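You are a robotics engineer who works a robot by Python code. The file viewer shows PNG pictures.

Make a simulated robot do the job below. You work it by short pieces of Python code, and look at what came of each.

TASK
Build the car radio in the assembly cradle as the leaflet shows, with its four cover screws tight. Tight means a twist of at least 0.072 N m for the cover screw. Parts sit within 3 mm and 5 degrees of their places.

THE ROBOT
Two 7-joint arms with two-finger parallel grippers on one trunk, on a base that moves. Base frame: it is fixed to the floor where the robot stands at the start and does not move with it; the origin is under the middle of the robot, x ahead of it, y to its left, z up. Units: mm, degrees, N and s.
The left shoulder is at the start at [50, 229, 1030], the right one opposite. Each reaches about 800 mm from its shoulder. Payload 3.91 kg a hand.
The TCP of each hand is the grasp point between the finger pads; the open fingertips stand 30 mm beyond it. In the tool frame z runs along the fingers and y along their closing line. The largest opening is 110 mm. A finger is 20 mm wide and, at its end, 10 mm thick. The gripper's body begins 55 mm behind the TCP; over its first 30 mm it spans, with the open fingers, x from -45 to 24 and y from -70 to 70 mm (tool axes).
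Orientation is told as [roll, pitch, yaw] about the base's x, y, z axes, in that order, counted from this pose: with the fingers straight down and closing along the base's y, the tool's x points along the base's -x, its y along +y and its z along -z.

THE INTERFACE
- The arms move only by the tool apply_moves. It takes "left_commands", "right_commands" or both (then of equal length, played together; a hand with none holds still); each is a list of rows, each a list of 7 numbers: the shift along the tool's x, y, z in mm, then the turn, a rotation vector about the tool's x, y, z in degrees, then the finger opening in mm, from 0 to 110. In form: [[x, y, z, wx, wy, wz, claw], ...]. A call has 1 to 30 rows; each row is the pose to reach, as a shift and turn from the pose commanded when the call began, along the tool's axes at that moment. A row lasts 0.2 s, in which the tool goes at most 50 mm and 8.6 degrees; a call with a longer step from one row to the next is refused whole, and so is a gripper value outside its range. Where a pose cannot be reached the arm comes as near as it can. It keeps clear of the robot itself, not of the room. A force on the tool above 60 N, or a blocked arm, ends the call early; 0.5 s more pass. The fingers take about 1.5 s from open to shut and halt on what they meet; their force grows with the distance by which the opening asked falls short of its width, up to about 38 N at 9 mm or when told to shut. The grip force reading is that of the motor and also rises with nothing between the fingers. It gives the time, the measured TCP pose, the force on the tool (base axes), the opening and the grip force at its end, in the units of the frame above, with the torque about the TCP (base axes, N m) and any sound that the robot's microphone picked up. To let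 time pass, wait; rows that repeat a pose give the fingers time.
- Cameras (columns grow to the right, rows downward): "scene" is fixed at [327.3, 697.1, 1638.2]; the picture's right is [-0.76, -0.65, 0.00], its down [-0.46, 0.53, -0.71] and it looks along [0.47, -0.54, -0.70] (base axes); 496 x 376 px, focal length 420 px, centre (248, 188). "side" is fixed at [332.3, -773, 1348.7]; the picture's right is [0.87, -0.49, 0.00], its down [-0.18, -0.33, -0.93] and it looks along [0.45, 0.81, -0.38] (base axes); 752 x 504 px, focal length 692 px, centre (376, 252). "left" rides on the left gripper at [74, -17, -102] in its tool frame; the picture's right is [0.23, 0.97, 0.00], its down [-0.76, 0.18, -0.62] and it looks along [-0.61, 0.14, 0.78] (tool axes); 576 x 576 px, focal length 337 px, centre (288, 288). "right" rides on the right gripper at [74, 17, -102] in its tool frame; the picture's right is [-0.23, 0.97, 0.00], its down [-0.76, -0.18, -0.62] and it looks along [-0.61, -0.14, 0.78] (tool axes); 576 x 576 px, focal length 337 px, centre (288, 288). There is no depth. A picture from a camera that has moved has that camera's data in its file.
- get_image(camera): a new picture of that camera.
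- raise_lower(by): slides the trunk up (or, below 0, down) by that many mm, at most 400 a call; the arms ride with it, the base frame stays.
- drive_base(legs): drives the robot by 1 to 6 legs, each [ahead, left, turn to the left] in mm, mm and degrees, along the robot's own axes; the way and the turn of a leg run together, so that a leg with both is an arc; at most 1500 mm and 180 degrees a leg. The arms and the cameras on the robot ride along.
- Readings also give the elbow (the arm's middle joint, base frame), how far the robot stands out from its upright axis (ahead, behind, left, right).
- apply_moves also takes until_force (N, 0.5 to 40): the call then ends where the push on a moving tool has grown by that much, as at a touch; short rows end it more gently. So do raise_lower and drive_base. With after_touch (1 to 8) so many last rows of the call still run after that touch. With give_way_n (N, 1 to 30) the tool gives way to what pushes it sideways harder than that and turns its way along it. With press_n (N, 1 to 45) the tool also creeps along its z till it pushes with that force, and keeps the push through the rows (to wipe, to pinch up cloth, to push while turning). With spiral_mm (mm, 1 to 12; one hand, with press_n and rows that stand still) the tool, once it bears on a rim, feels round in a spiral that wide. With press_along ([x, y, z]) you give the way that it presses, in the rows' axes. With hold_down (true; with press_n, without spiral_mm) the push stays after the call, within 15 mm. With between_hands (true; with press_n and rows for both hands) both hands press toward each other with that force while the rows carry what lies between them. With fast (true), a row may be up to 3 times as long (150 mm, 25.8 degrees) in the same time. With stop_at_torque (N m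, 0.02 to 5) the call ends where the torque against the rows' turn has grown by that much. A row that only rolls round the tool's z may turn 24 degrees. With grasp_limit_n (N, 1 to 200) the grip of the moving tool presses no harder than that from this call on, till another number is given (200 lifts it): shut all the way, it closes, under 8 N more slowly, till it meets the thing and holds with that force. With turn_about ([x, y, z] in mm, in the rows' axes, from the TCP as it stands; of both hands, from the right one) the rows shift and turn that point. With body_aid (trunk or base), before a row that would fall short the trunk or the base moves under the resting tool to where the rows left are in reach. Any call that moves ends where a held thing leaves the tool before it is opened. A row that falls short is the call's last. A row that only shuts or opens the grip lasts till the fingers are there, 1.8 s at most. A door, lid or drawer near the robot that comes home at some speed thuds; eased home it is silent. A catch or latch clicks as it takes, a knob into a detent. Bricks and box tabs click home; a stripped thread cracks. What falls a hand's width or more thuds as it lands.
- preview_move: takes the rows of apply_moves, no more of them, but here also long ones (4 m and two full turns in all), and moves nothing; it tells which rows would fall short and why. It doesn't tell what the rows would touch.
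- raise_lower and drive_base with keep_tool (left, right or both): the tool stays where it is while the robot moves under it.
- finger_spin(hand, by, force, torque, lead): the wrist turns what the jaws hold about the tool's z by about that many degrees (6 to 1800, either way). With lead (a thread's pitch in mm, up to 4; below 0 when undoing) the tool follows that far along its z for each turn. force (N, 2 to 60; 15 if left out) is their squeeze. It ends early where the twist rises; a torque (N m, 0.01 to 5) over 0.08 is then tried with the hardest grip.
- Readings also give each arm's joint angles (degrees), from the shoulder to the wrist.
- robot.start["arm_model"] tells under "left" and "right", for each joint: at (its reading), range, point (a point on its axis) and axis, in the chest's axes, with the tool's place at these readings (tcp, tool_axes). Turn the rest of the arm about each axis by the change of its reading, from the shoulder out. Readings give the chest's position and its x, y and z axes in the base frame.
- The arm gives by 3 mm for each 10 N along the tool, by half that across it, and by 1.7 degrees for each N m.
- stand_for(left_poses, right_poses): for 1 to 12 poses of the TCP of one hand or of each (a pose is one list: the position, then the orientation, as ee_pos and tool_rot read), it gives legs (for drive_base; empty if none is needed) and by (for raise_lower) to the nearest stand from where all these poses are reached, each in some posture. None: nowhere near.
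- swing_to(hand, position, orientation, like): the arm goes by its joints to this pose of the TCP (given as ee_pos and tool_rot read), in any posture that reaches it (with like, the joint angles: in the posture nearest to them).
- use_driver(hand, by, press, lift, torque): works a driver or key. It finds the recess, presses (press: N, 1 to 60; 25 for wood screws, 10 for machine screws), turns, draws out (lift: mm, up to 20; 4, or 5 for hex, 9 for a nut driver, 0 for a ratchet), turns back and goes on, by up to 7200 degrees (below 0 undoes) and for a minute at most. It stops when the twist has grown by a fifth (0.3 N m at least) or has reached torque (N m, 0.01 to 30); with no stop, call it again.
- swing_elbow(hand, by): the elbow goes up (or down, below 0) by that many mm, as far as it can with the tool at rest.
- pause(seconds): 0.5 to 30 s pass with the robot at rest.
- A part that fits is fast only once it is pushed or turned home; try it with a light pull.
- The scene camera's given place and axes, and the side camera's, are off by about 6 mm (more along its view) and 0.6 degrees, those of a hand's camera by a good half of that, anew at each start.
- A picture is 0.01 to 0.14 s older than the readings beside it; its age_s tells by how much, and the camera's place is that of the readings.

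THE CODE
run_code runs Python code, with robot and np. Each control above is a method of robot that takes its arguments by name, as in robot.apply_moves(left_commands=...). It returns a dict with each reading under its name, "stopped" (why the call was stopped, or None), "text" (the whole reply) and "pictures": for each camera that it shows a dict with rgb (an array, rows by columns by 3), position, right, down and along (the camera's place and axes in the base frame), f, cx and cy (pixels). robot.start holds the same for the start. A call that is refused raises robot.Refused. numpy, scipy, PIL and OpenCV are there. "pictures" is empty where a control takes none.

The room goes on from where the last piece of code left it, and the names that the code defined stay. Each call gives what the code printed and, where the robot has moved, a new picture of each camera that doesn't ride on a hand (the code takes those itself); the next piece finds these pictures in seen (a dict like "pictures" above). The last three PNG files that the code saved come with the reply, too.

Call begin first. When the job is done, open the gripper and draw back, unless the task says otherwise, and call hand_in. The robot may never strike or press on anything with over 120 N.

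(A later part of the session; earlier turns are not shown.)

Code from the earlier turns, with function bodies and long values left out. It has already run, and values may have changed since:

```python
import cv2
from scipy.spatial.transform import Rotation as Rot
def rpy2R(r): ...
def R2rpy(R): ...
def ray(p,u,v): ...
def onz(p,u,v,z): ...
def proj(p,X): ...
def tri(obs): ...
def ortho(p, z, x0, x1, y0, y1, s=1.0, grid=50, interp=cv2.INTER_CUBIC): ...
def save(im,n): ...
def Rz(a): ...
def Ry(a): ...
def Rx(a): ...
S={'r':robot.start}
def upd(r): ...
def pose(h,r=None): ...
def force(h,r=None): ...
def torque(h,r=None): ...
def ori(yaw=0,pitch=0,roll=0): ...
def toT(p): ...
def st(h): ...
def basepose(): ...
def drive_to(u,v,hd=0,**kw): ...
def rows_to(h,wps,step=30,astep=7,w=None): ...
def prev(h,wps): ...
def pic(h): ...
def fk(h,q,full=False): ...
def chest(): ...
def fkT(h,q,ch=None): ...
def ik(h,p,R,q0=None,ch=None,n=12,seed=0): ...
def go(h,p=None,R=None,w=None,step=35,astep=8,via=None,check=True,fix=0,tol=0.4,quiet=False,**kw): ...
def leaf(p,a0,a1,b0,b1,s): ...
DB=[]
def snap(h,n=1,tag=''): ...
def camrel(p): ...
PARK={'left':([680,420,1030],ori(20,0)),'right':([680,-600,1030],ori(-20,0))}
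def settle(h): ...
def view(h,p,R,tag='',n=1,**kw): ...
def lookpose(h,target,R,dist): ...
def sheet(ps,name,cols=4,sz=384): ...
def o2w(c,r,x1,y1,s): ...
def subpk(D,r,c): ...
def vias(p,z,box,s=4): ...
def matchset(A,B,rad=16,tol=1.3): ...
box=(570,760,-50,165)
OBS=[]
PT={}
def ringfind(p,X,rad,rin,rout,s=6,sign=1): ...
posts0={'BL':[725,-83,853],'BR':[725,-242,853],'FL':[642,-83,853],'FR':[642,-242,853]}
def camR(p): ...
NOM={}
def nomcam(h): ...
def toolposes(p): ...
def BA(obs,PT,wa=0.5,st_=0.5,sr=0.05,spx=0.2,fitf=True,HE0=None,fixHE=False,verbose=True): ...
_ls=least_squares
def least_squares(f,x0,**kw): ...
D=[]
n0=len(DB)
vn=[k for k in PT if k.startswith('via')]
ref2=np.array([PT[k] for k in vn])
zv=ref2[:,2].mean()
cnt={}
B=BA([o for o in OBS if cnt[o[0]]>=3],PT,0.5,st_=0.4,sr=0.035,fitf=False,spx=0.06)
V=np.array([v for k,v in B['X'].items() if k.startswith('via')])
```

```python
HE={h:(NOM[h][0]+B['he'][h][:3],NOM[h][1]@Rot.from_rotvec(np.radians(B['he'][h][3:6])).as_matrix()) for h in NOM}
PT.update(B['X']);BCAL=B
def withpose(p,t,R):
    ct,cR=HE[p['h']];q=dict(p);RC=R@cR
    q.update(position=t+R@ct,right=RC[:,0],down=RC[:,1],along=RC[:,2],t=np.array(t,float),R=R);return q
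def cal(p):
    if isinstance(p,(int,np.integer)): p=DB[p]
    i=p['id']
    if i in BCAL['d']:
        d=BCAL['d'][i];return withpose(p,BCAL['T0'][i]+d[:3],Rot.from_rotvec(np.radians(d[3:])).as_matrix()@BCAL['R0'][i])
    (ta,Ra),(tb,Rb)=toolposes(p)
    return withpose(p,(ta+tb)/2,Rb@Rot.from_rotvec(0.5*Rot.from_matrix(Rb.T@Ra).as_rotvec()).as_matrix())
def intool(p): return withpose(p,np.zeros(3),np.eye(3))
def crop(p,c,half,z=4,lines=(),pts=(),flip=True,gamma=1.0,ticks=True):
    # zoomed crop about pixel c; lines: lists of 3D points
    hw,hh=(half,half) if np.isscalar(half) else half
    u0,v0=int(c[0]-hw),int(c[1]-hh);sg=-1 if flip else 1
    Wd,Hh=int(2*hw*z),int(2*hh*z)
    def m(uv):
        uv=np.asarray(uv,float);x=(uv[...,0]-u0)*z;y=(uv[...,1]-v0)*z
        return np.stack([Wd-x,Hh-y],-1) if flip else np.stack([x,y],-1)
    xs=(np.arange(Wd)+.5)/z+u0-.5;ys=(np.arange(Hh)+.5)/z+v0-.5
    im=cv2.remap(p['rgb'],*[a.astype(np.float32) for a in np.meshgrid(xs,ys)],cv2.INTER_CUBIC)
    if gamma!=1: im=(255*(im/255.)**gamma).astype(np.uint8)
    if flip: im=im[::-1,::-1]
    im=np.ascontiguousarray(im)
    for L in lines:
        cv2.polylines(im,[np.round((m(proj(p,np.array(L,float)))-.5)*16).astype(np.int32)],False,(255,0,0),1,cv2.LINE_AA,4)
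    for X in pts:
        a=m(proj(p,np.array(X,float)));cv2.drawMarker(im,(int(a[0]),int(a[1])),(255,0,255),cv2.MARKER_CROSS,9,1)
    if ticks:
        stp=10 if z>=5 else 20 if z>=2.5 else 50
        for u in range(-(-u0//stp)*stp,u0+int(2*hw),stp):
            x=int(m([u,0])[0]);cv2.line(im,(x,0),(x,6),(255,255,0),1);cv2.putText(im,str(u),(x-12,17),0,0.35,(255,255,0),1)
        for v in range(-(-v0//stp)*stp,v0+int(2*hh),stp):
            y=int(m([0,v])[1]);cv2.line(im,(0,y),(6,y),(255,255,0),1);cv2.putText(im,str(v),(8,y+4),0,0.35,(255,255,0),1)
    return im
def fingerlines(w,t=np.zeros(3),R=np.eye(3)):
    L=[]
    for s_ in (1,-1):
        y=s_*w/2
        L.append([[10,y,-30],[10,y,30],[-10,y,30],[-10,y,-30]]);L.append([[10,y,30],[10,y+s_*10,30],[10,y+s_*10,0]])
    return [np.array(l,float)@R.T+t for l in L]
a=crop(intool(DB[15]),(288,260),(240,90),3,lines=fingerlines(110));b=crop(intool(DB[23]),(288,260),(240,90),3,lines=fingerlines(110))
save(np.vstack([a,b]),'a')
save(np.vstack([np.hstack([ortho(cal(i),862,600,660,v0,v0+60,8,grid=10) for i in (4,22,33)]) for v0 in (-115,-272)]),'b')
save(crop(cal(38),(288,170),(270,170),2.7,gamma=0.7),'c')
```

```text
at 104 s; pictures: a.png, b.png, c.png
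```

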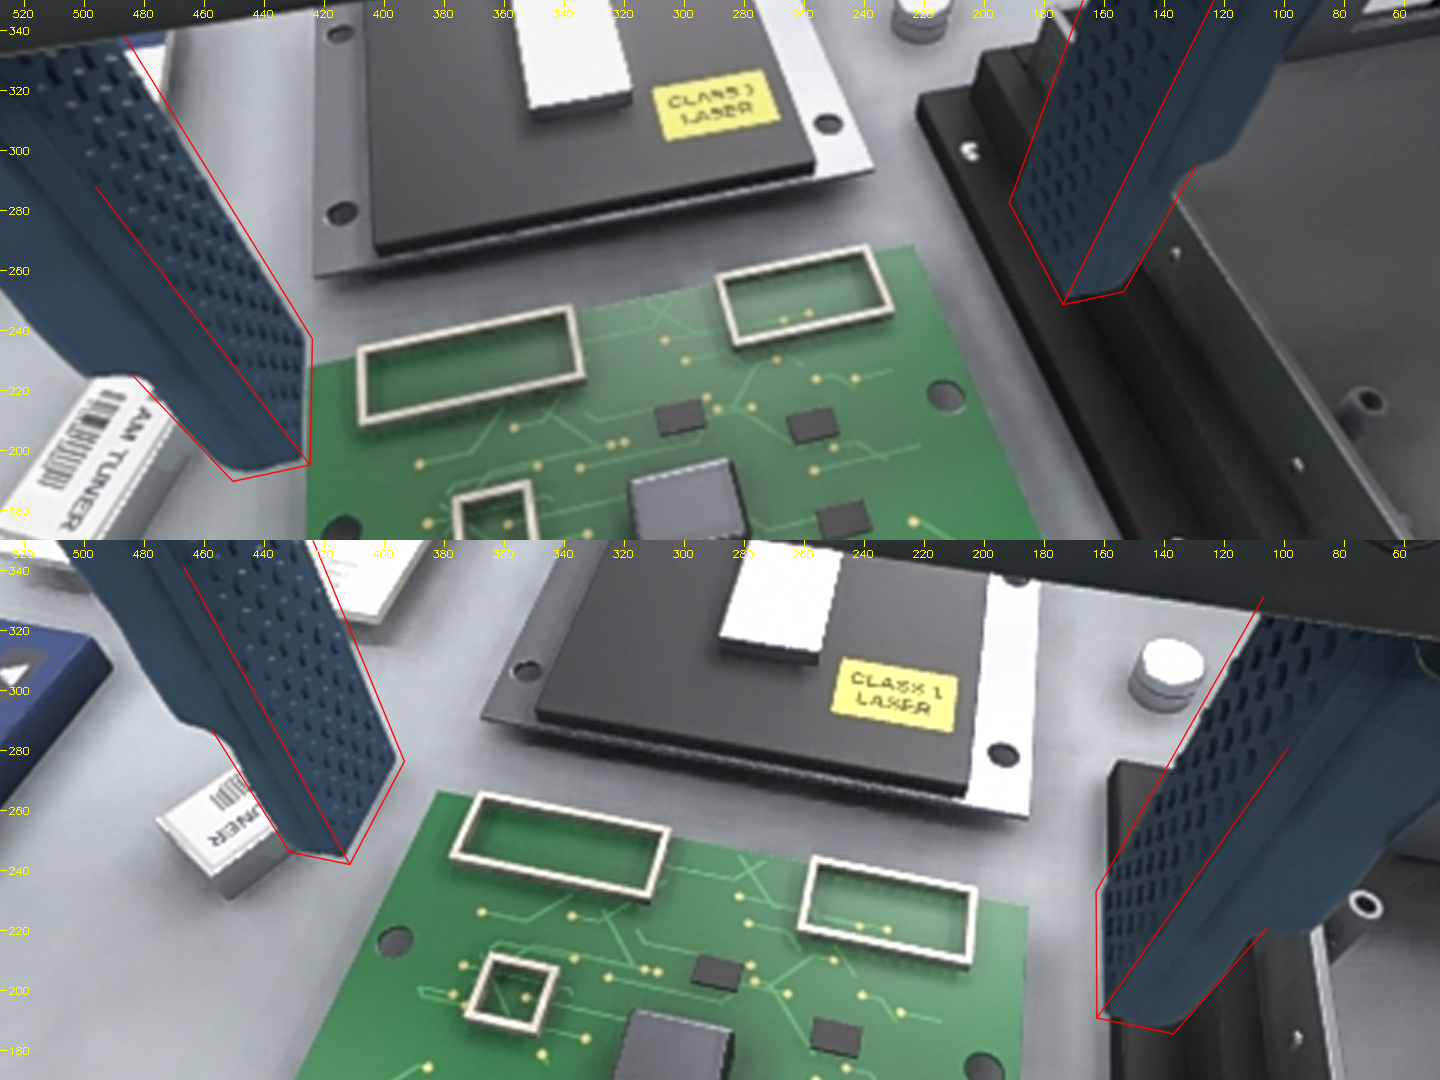

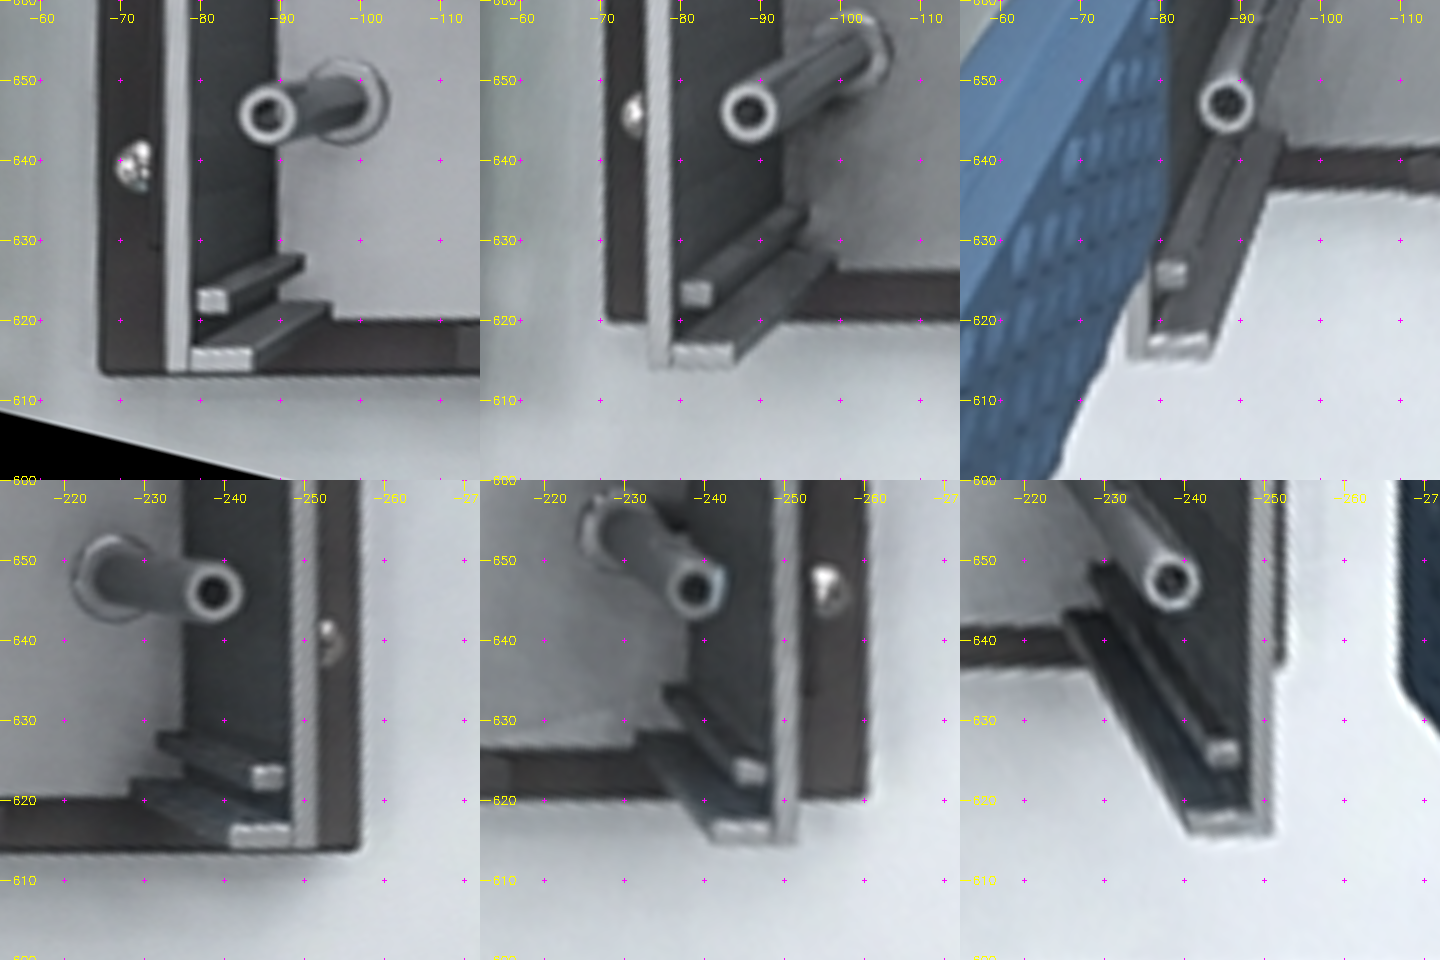

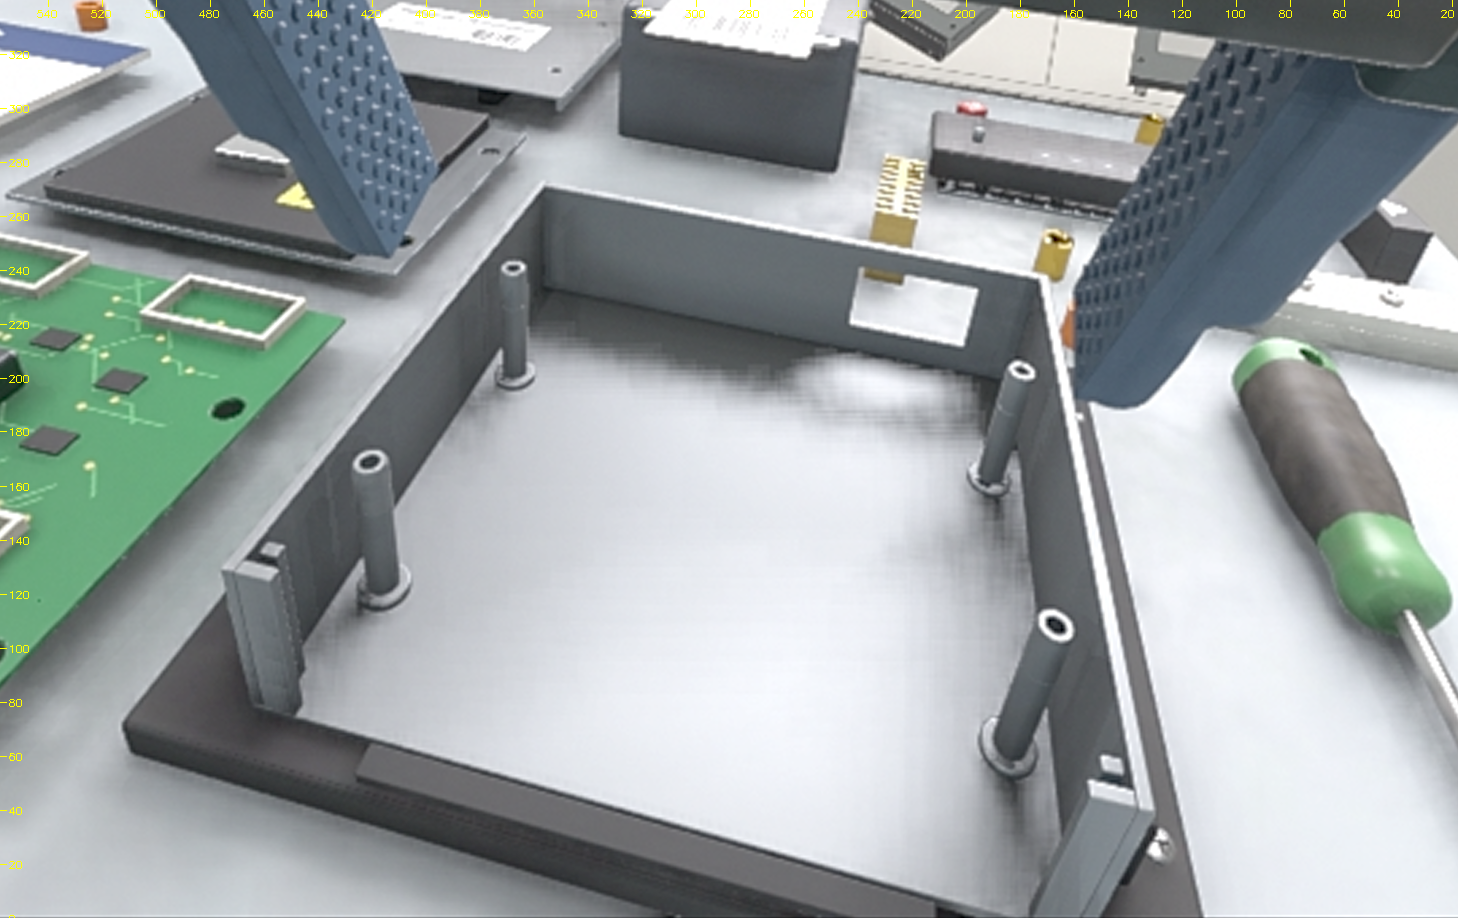

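```python
def gmask(p):
    q=intool(p);m=np.ones((576,576),np.uint8);w=p['w']/2
    if p['h']=='right': poly=[[576,321],[0,392],[0,576],[576,576]]
    else: poly=[[0,318],[576,390],[576,576],[0,576]]
    cv2.fillPoly(m,[np.array(poly,np.int32)],0)
    for s_ in (1,-1):
        for (z0,z1,t) in [(0,30.3,10.3),(-50,8,19)]:
            P=np.array([[x,s_*y,z] for x in (-10.3,10.3) for y in (w-.3,w+t) for z in (z0,z1)])
            cv2.fillConvexPoly(m,cv2.convexHull(np.round(proj(q,P)-.5).astype(np.int32)),0)
    return cv2.erode(m,np.ones((3,3),np.uint8))
def seg(a,b,n=None,trim=0.08):
    a=np.array(a,float);b=np.array(b,float);n=n or 12
    t=np.linspace(trim,1-trim,n)[:,None];return a+(b-a)*t,np.repeat((b-a)[None]/np.linalg.norm(b-a),n,0)
def circ(c,r,n=24,a0=0,a1=360):
    a=np.radians(np.linspace(a0,a1,n,endpoint=(a1-a0<360)));return np.array(c,float)+r*np.c_[np.cos(a),np.sin(a),0*a],np.c_[-np.sin(a),np.cos(a),0*a]
def rect(c,lx,ly,yaw=0,n=12,sides='FRBL'):
    R=Rz(yaw);C=[np.array(c,float)+R@[sx*lx/2,sy*ly/2,0] for sx,sy in [(-1,1),(-1,-1),(1,-1),(1,1)]]
    return cat([seg(C[i],C[(i+1)%4],n) for i in range(4) if 'FRBL'[i] in sides])
def cat(L): return np.vstack([l[0] for l in L]),np.vstack([l[1] for l in L])
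def xf(M,t,R): return M[0]@R.T+t,M[1]@R.T
def edgefit(pics,model,x0,sig=None,search=(4,2.5,1.5,1.5),thr=4,chan=None,verbose=True,pol=None,usemask=True):
    # model(x,k)->(points,tangents); sig: prior sd for each parameter; pol: +1 if the left of the tangent (inside, seen from above) is brighter
    x0=np.array(x0,float);x=x0.copy();sig=np.full(len(x),100.) if sig is None else np.array(sig,float)
    ims=[(p['rgb'].astype(np.float32) if chan is None else (p['rgb'].astype(np.float32)@np.array(chan,np.float32))[...,None]) for p in pics]
    ms=[gmask(p) if usemask and 'h' in p else np.ones(p['rgb'].shape[:2],np.uint8) for p in pics]
    for sr in search:
        dat=[]
        for k,p in enumerate(pics):
            P,T=model(x,k);uv=proj(p,P);t=proj(p,P+0.1*T)-uv;t/=np.linalg.norm(t,axis=1,keepdims=True)+1e-12;n=np.c_[t[:,1],-t[:,0]]
            ss=np.arange(-sr-.75,sr+.76,.25);prof=0
            for dt in (-0.7,0,0.7):
                G=(uv[:,None]+n[:,None]*ss[None,:,None]+t[:,None]*dt-.5).astype(np.float32)
                prof=prof+cv2.remap(ims[k],G[...,0],G[...,1],cv2.INTER_CUBIC).reshape(len(P),len(ss),-1)/3
            g=(prof[:,4:]-prof[:,:-4]);s2=ss[2:-2]
            if pol is None: g=np.sqrt((g**2).mean(2))
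            else:
                pl=np.broadcast_to(np.array(pol,float),(len(P),))[:,None];g=np.where(pl==0,np.sqrt((g**2).mean(2)),g.mean(2)*pl)
            j=(g*np.exp(-0.5*(s2/(sr*1.0))**2))[:,1:-1].argmax(1)+1;ar=np.arange(len(P))
            for _ in range(3):
                j=np.where((g[ar,j+1]>g[ar,j])&(j<g.shape[1]-2),j+1,np.where((g[ar,j-1]>g[ar,j])&(j>1),j-1,j))
            a,b,c=g[ar,j-1],g[ar,j],g[ar,j+1];off=s2[j]+0.25*np.clip((a-c)/(2*(a-2*b+c)-1e-9),-.5,.5)
            Hh,Ww=ms[k].shape
            ok=(b>thr)&(b>=a)&(b>=c)&(uv[:,0]>3)&(uv[:,0]<Ww-3)&(uv[:,1]>3)&(uv[:,1]<Hh-3)
            ok&=ms[k][np.clip(uv[:,1].astype(int),0,Hh-1),np.clip(uv[:,0].astype(int),0,Ww-1)]>0
            dat.append((ok,n[ok],(uv+n*off[:,None])[ok]))
        def f(x):
            return np.concatenate([((proj(p,model(x,k)[0])[d[0]]-d[2])*d[1]).sum(1)/0.25 for k,(p,d) in enumerate(zip(pics,dat))]+[(x-x0)/sig*3])
        s=_ls(f,x,loss='cauchy',f_scale=max(1.0,sr*1.2) if sr>2 else 1.5,x_scale='jac',max_nfev=30);x=s.x
    res=s.fun[:-len(x)]*.25
    S['fit']=dict(n=len(res),med=float(np.median(np.abs(res))) if len(res) else 9,inl=float((np.abs(res)<.5).mean()) if len(res) else 0,dat=dat)
    if verbose: print('fit',x,'n',[int(d[0].sum()) for d in dat],'med px %.2f inl %.2f'%(S['fit']['med'],S['fit']['inl']))
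    return x
def show(p,M,z=5,half=None,gamma=1.0,pad=12,size=None):
    uv=proj(p,M[0]);c=(uv.min(0)+uv.max(0))/2
    half=half or int(((uv.max(0)-uv.min(0))/2).max()+pad)
    if size: z=size/(2*half)+1e-6
    im=crop(p,c,half,z,gamma=gamma);hw,hh=(half,half) if np.isscalar(half) else half
    u0,v0=int(c[0]-hw),int(c[1]-hh)
    for a in uv:
        cv2.circle(im,(int((im.shape[1]-(a[0]-u0)*z-.5)*16),int((im.shape[0]-(a[1]-v0)*z-.5)*16)),14,(255,0,0),-1,cv2.LINE_AA,4)
    cv2.putText(im,'#%s'%p.get('id',''),(im.shape[1]-50,im.shape[0]-8),0,0.5,(0,255,255),1)
    return im
def tile(ims,name,cols=3):
    H=max(i.shape[0] for i in ims);Wd=max(i.shape[1] for i in ims)
    ims=[np.pad(i,((0,H-i.shape[0]),(0,Wd-i.shape[1]),(0,0))) for i in ims];cols=min(cols,len(ims))
    while len(ims)%cols: ims.append(np.zeros_like(ims[0]))
    save(np.vstack([np.hstack(ims[i:i+cols]) for i in range(0,len(ims),cols)]),name)
pp=[cal(i) for i in (12,13,14,15,20,23,24,26,27,28,30,31)]
save(ortho(cal(28),818.8,580,750,-40,150,6,grid=10),'a')
save(ortho(cal(24),823,580,750,-40,150,6,grid=10),'b')
```

```text
at 104 s; pictures: a.png, b.png
```

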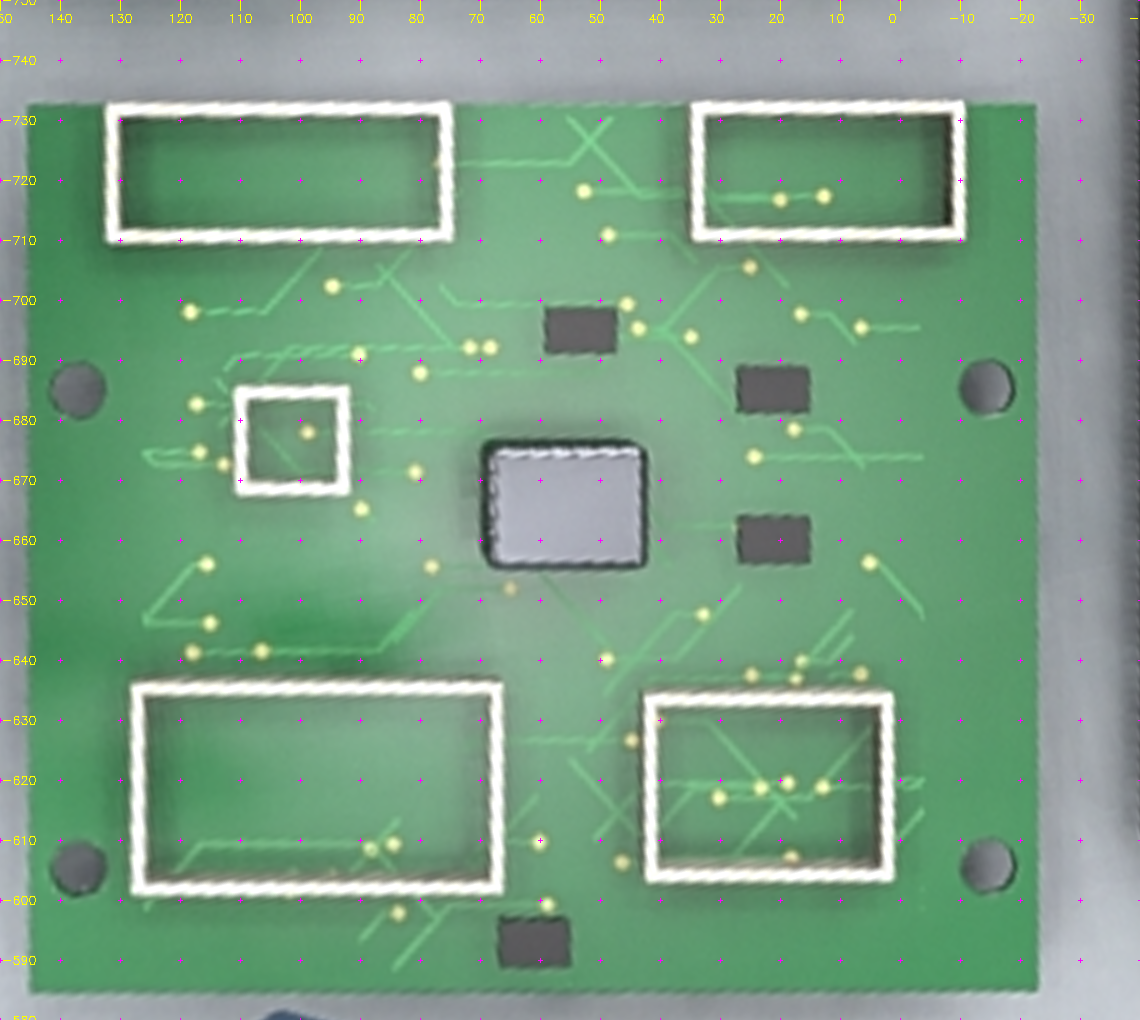

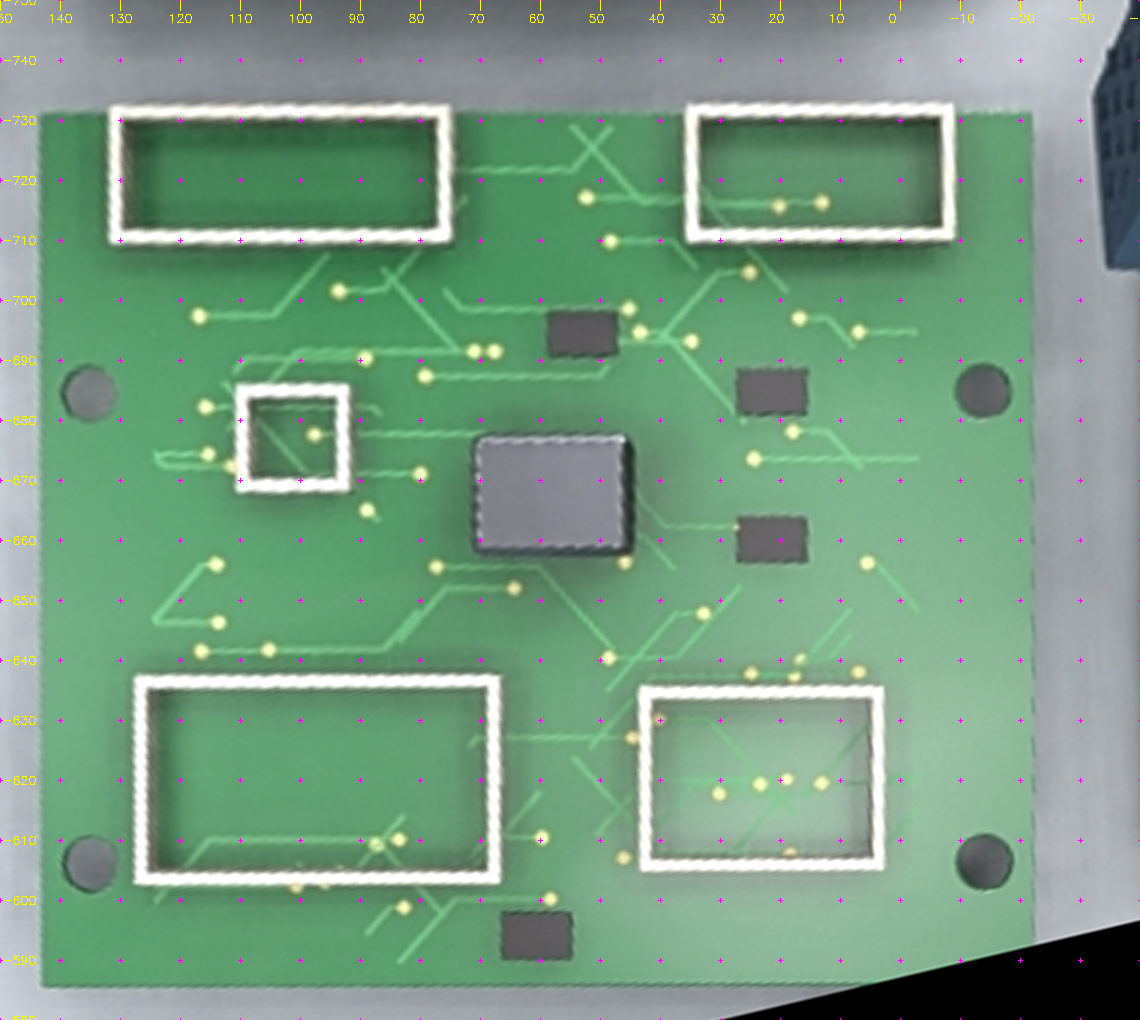

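```python
def holes(c,yaw,r,n=20):
    return cat([circ(np.array(c)+Rz(yaw)@[a,b,0],r,n) for a in (-40,40) for b in (-76,76)])
xh=edgefit(pp,lambda x,k:holes([x[0],x[1],818.8],x[2],x[3]),[645.2,61.3,0.1,4.7],search=(2,1.5,1.5))
PCBc=np.array([xh[0],xh[1],818.8]);PCByaw=xh[2]
def loc(X): return Rz(-PCByaw)@(np.array(X)-PCBc)
x=edgefit(pp,lambda x,k:rect([x[0],x[1],818.8],x[2],x[3],x[4],20),[658.7,61.3,148,168,0.1],search=(2,1.5,1.5));print('outline',loc([x[0],x[1],818.8]))
SOCK={}
for nm,c,l in [('sink',(721,103),(23.5,57.5)),('conn',(721.5,13),(23.5,45)),('fuse',(677,101.2),(18.5,19)),('tuner',(619.5,97),(35,61)),('dsp',(619.5,23),(31,41))]:
    x=edgefit(pp,lambda x,k:cat([rect(x[:3],x[3],x[4],PCByaw),rect(x[:3],x[3]-2*x[5],x[4]-2*x[5],PCByaw)]),[*c,823,*l,2.2],search=(1.5,1.5,1.2),pol=np.r_[np.ones(48),-np.ones(48)],chan=(1,0,0))
    SOCK[nm]=(loc(x[:3]),x[3]-2*x[5],x[4]-2*x[5]);print(nm,SOCK[nm])
print(tri([(cal(28),*proj(cal(28),[665.3,55.8,818.8])),(cal(24),*proj(cal(24),[667.5,58,823]))]))
x=edgefit(pp,lambda x,k:rect(x[:3],x[3],x[4],PCByaw),[665,57,834,19,25],search=(2,1.5,1.5));print('chip',loc(x[:3]))
tile([show(p,rect(x[:3],x[3],x[4],PCByaw),size=400) for p in pp[:4]+[cal(16),cal(19),cal(29),cal(31)]],'a',4)
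save(crop(cal(19),(300,200),(270,170),2.7,gamma=0.7),'b')
```

```text
fit [645.24  61.1    0.14   4.76] n [80, 80, 52, 80, 80, 80, 80, 77, 77, 80, 76, 79] med px 0.22 inl 0.84
fit [658.69  61.17 148.22 168.31   0.18] n [80, 80, 71, 73, 78, 76, 77, 75, 80, 79, 77, 66] med px 0.26 inl 0.77
outline [13.45  0.04  0.  ]
fit [720.94 103.25 823.31  22.82  56.79   2.04] n [96, 96, 96, 96, 96, 96, 96, 96, 96, 96, 80, 96] med px 0.08 inl 0.98
sink (array([75.8 , 41.96,  4.51]), np.float64(18.738021489881948), np.float64(52.70824859440957))
fit [721.19  13.3  823.29  22.82  44.81   2.04] n [96, 96, 96, 96, 96, 96, 96, 96, 96, 96, 96, 96] med px 0.08 inl 0.99
conn (array([ 75.83, -47.98,   4.49]), np.float64(18.75294082908697), np.float64(40.735071795686835))
fit [677.   101.14 823.34  17.81  18.8    2.03] n [96, 96, 96, 96, 96, 96, 95, 96, 96, 96, 96, 96] med px 0.07 inl 1.00
fuse (array([31.86, 39.96,  4.54]), np.float64(13.751224573001508), np.float64(14.744912451347535))
fit [620.07  97.01 823.35  34.82  60.8    2.04] n [96, 96, 96, 96, 96, 96, 96, 96, 96, 96, 96, 96] med px 0.07 inl 1.00
tuner (array([-25.09,  35.97,   4.55]), np.float64(30.73079062696522), np.float64(56.71071852830608))
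fit [620.26  23.05 823.35  30.79  40.79   2.03] n [96, 96, 96, 96, 96, 96, 96, 96, 96, 96, 96, 96] med px 0.08 inl 1.00
dsp (array([-25.08, -37.98,   4.55]), np.float64(26.729914866588953), np.float64(36.73328408567794))
(array([667.03,  57.3 , 829.82]), [[-0.1, -0.2], [0.2, -0.1]])
fit [665.86  57.36 831.49  21.49  23.39] n [31, 40, 38, 37, 42, 40, 45, 47, 45, 47, 34, 30] med px 0.19 inl 0.74
chip [20.6  -3.79 12.69]
at 104 s; pictures: a.png, b.png
```

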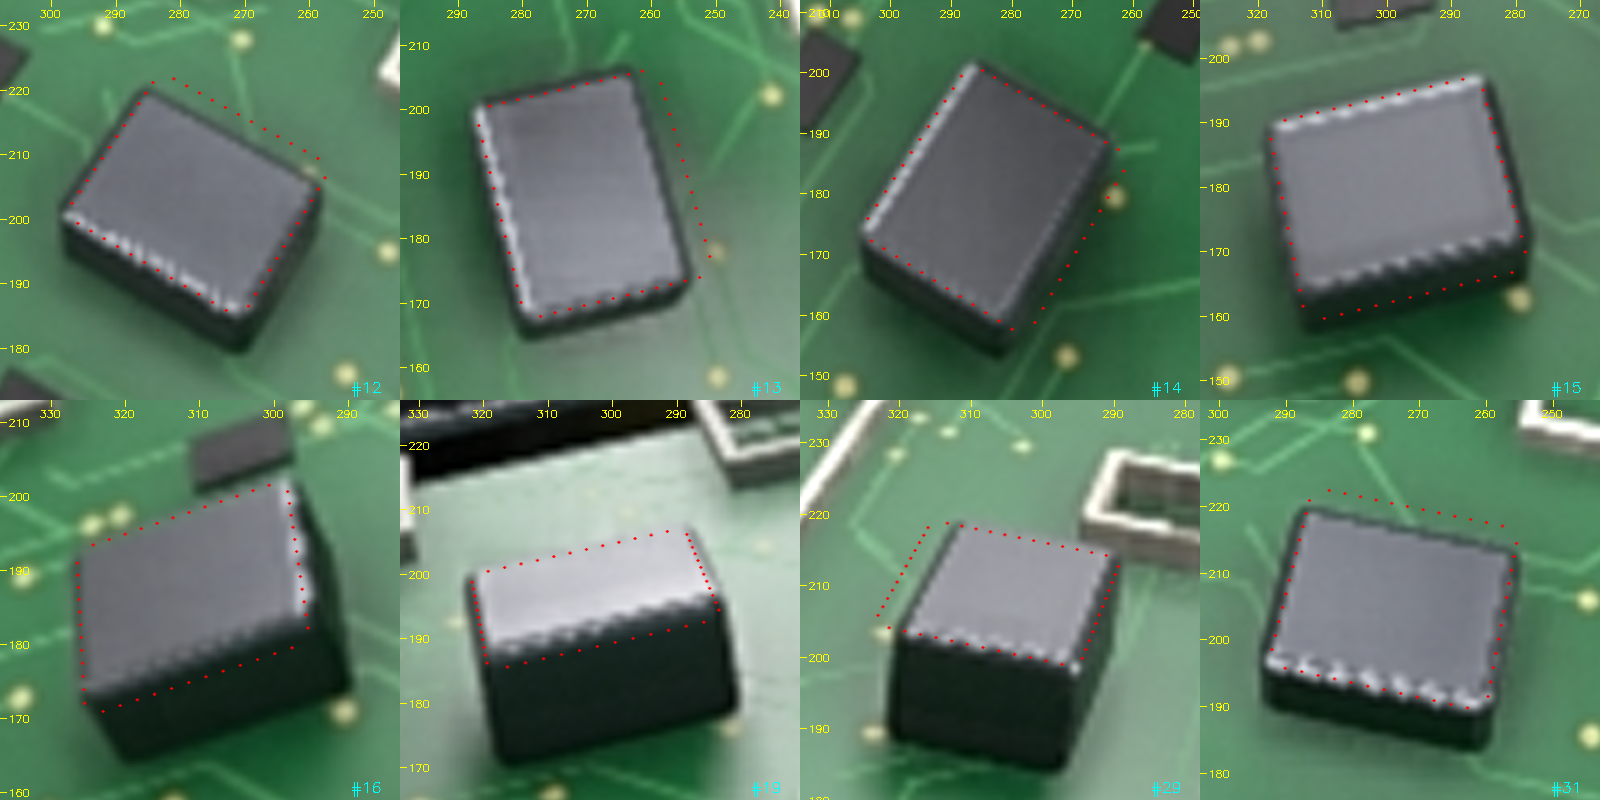

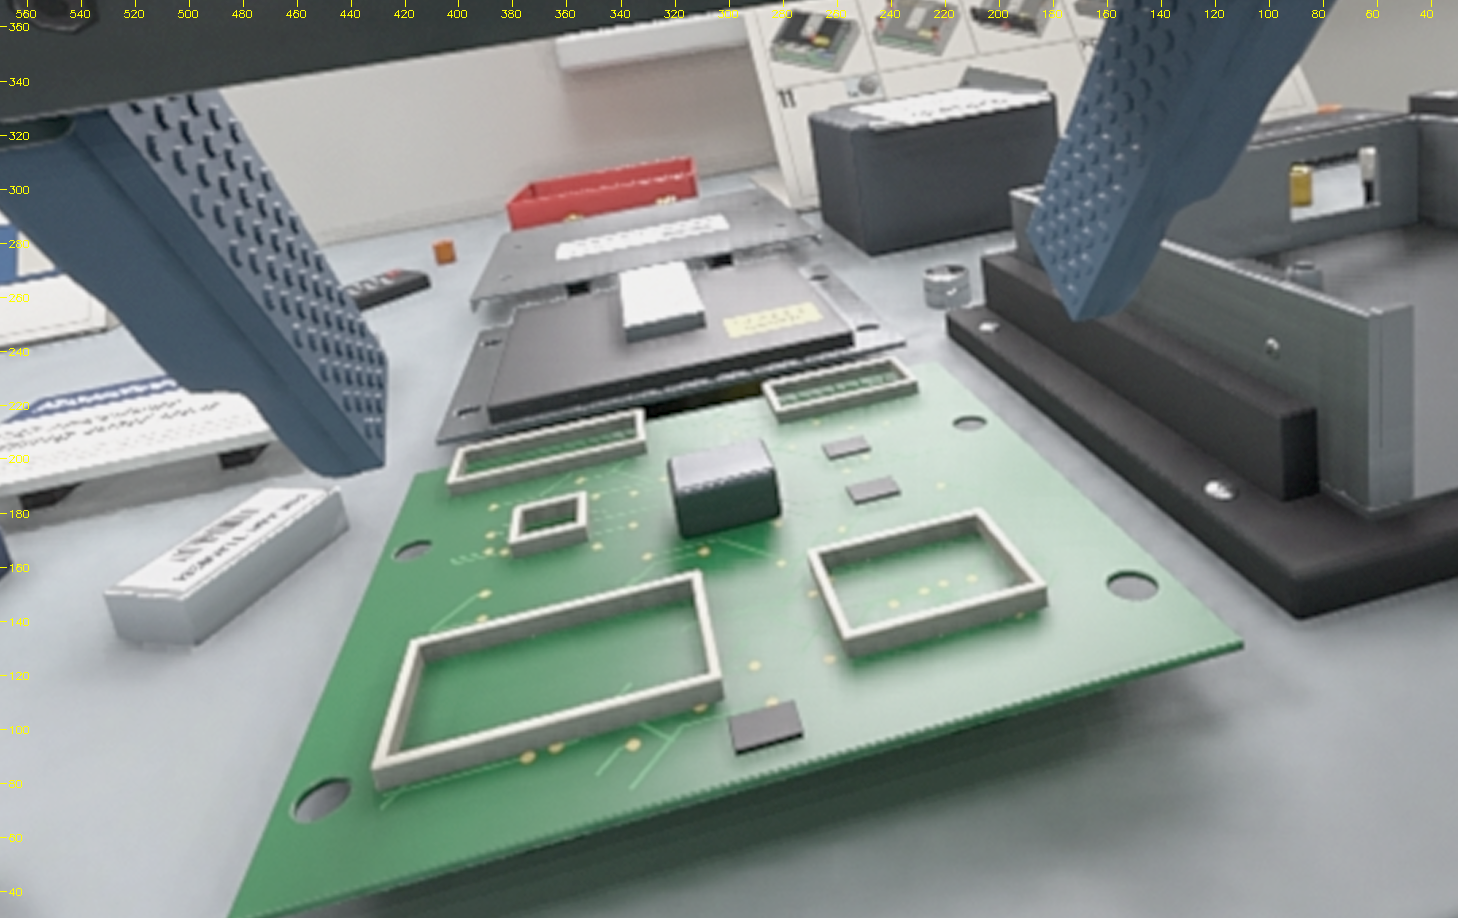

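```python
n0=len(DB)
def survey(h,L,tag=''):
    out=[]
    for tgt,yaw,pit,rol,dist in L:
        R=ori(yaw,pit,rol);t=lookpose(h,tgt,R,dist)
        try:
            p=view(h,t,R,tag);print(p['id'],p['tp'],p['q']);out.append(p)
        except RuntimeError as e: print(yaw,pit,t,str(e)[:260])
    return out
ps=survey('left',[([830,-60,815],0,0,0,240),([830,50,820],0,0,0,270),([830,50,820],60,0,0,260),([830,50,820],120,0,0,260),([670,205,815],90,0,0,240),([670,205,815],0,0,0,240),([670,205,815],-45,0,0,240),
  ([950,230,815],0,-20,0,260),([1010,60,820],0,-25,0,300),([1130,120,810],0,-40,0,300),([1140,190,810],10,-40,0,290),([950,50,820],0,-50,0,260)])
sheet(ps,'a',cols=4,sz=400)
```

```text
40 [819.79 -59.1  935.4 ] [92.9, 13.2, -96.9, 67.3, -84.7, 85.5, -125.9]
41 [812.38  39.71 969.4 ] [98.3, 29.3, -98.2, 79.0, -82.4, 87.3, -130.5]
42 [824.06  34.91 964.  ] [97.8, 26.6, -99.2, 74.4, -81.4, 86.5, -72.6]
43 [841.13  38.61 959.2 ] [98.6, 24.5, -102.2, 69.1, -79.6, 84.8, -16.4]
44 [671.09 196.53 936.6 ] [101.0, 68.5, -104.1, 116.2, -88.3, 84.7, -42.1]
45 [661.8  201.06 937.1 ] [103.7, 70.5, -105.9, 118.1, -87.3, 85.3, -133.1]
-45 0 [661.69 210.25 936.61] left hand would fall short: row 6 (row 6: joint 7 at its end (1 is at the shoulder); short by 2.0 mm and 6.0 degrees; another posture of the arm reaches the last pose; with body_aid the robot looks for a place from which the rows are in reach)
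46 [887.05 223.88 941.2 ] [96.4, 47.8, -102.4, 74.3, -93.3, 66.3, -151.3]
47 [904.99  56.84 970.  ] [98.5, 29.2, -102.1, 75.4, -99.7, 67.4, -129.8]
48 [995.84 112.79 928.1 ] [89.9, 27.3, -102.8, 57.9, -109.7, 46.0, -136.9]
49 [1012.35  159.75  915.7 ] [88.2, 24.9, -103.1, 47.8, -110.3, 47.2, -133.6]
50 [833.72  46.42 900.2 ] [88.3, 40.1, -109.2, 108.4, -152.0, 63.1, -87.2]
at 129 s; pictures: scene, side, a.png
```

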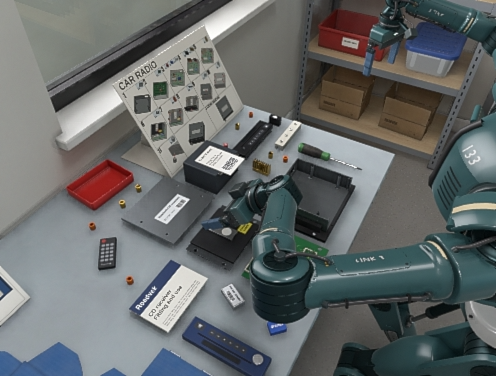

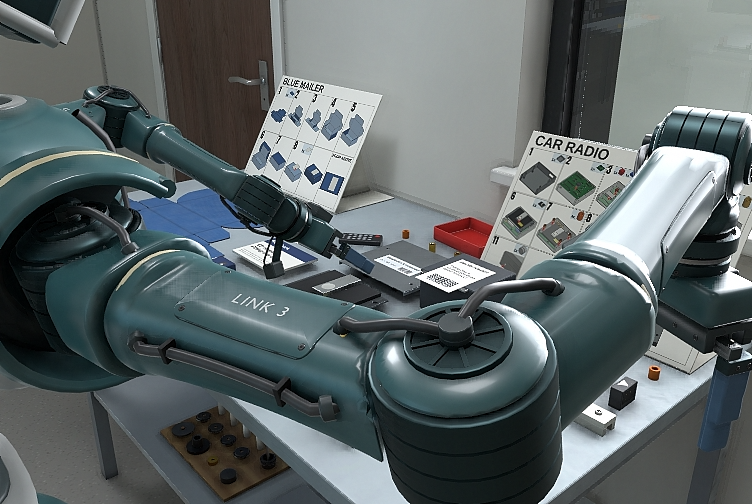

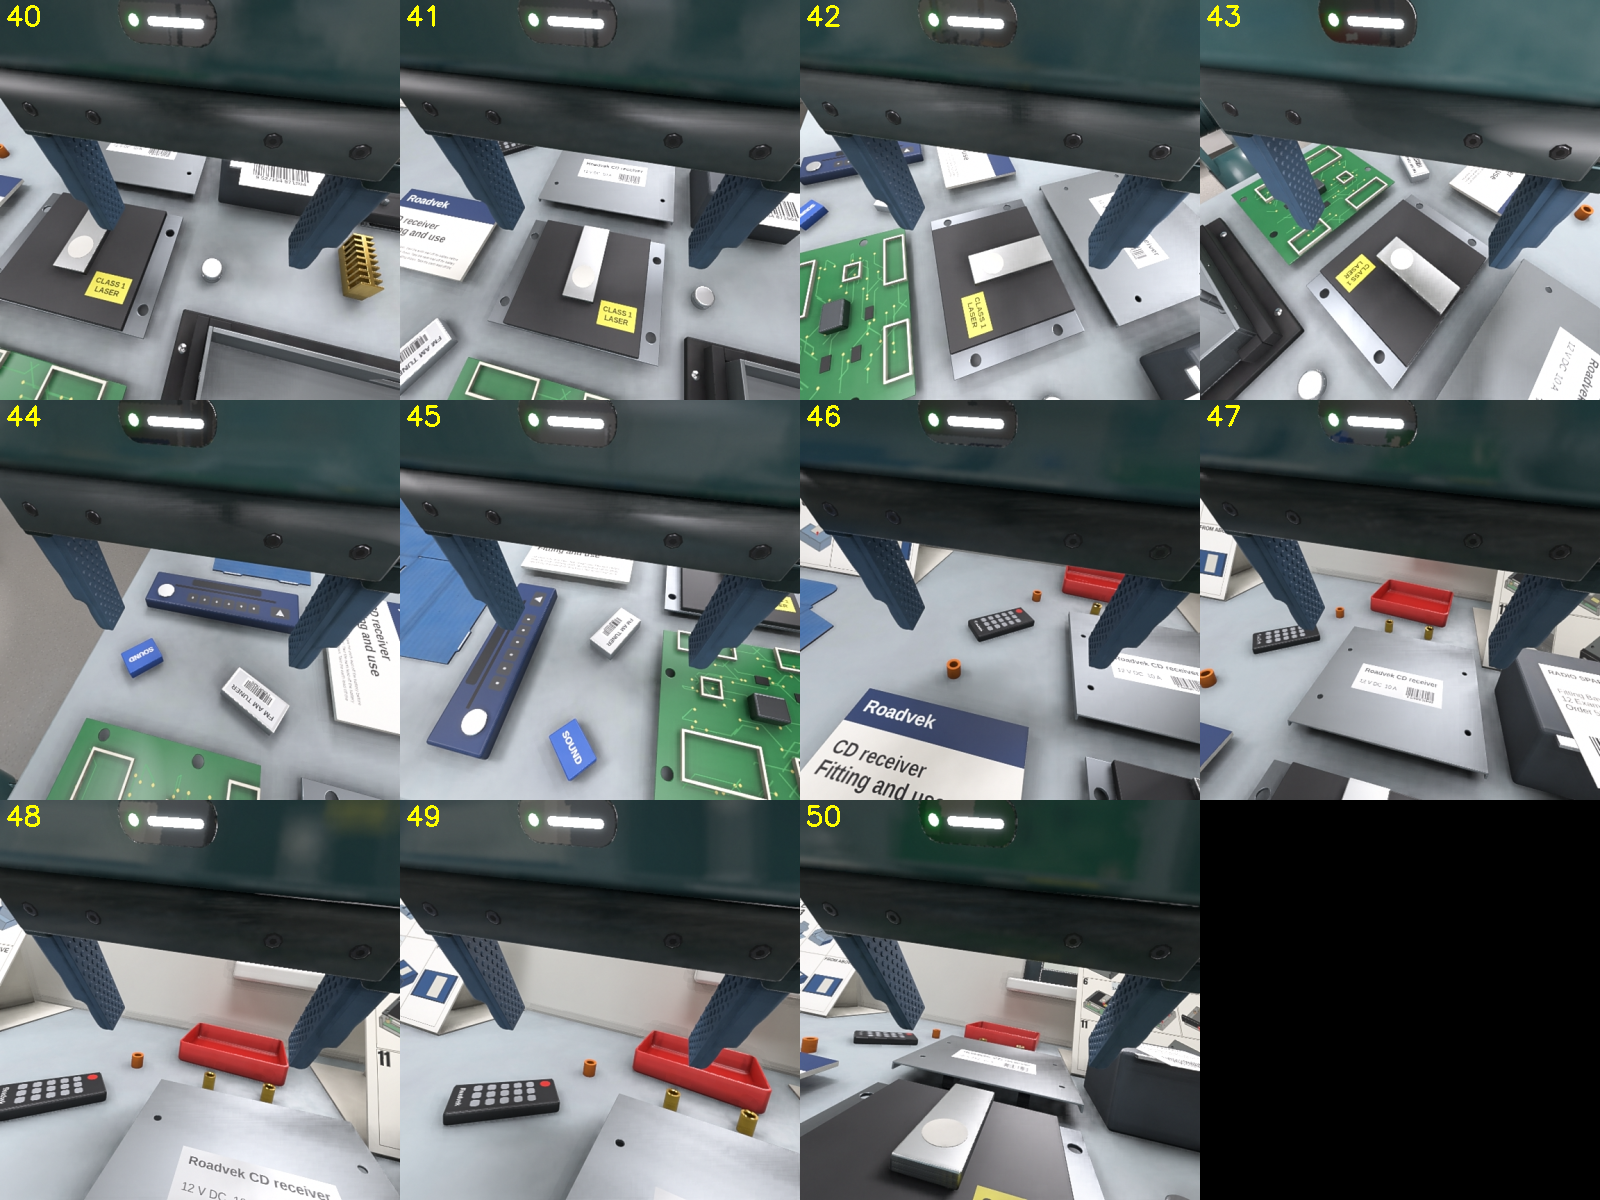

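```python
go('left',*PARK['left'],via=[([800,80,1000],ori(0,-20))])
ps=survey('right',[([760,-380,815],0,0,0,260),([860,-260,815],0,0,0,250),([860,-260,815],-70,0,0,250),([880,-400,825],-70,0,0,250),([890,-400,825],0,-10,0,230),([970,-400,825],0,-25,0,250),([990,-300,825],0,-25,0,260),([1020,-260,815],0,-25,0,270),([1040,-400,815],0,-30,0,270),([970,-330,825],0,-50,0,260),([970,-330,825],-40,-25,0,260),([970,-330,825],30,-30,0,260)])
sheet(ps,'a',cols=4,sz=400)
```

```text
left p [ 676.38  421.12 1031.3 ] rpy [-0.2  0.  19.6] F [-0.1  -0.49  0.3 ] T [ 0.01 -0.01  0.02] w 110.0 gf 0.0 q [115.8, 81.9, -102.4, 86.4, -87.0, 103.3, -155.5] stop None
51 [ 743.37 -378.91  955.5 ] [92.8, 54.1, -91.5, 99.1, -88.3, 90.4, -135.3]
52 [ 844.53 -256.18  948.5 ] [91.0, 23.8, -90.8, 66.8, -89.1, 89.9, -137.4]
53 [ 859.86 -244.89  946.3 ] [91.6, 19.6, -92.8, 60.1, -87.6, 88.8, -70.2]
54 [ 876.29 -388.06  956.8 ] [92.4, 31.9, -92.1, 54.9, -87.9, 90.4, -87.7]
55 [ 867.56 -397.42  935.7 ] [90.1, 41.3, -92.3, 71.0, -94.4, 79.5, -149.8]
56 [ 901.02 -397.94  939.9 ] [88.7, 44.1, -91.9, 76.0, -104.1, 65.9, -145.1]
57 [ 916.07 -292.44  945.9 ] [90.3, 30.0, -93.7, 71.3, -105.7, 68.1, -135.7]
58 [ 937.58 -257.09  945.7 ] [89.9, 21.6, -93.3, 61.6, -105.3, 68.0, -136.7]
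59 [ 948.12 -401.12  933.6 ] [87.2, 37.8, -92.0, 63.7, -104.8, 58.8, -150.1]
60 [ 852.44 -325.72  903.5 ] [79.0, 49.2, -96.1, 105.0, -150.7, 57.5, -102.6]
61 [ 913.59 -276.43  948.3 ] [86.6, 18.2, -86.5, 61.8, -118.7, 87.7, -96.7]
30 -30 [ 894.41 -369.23  939.42] right hand would fall short: row 9 (row 9: joint 7 at its end (1 is at the shoulder); short by 5.0 mm and 4.0 degrees; another posture of the arm reaches the last pose; with body_aid the robot looks for a place from which the rows are in reach)
at 154 s; pictures: scene, side, a.png
```

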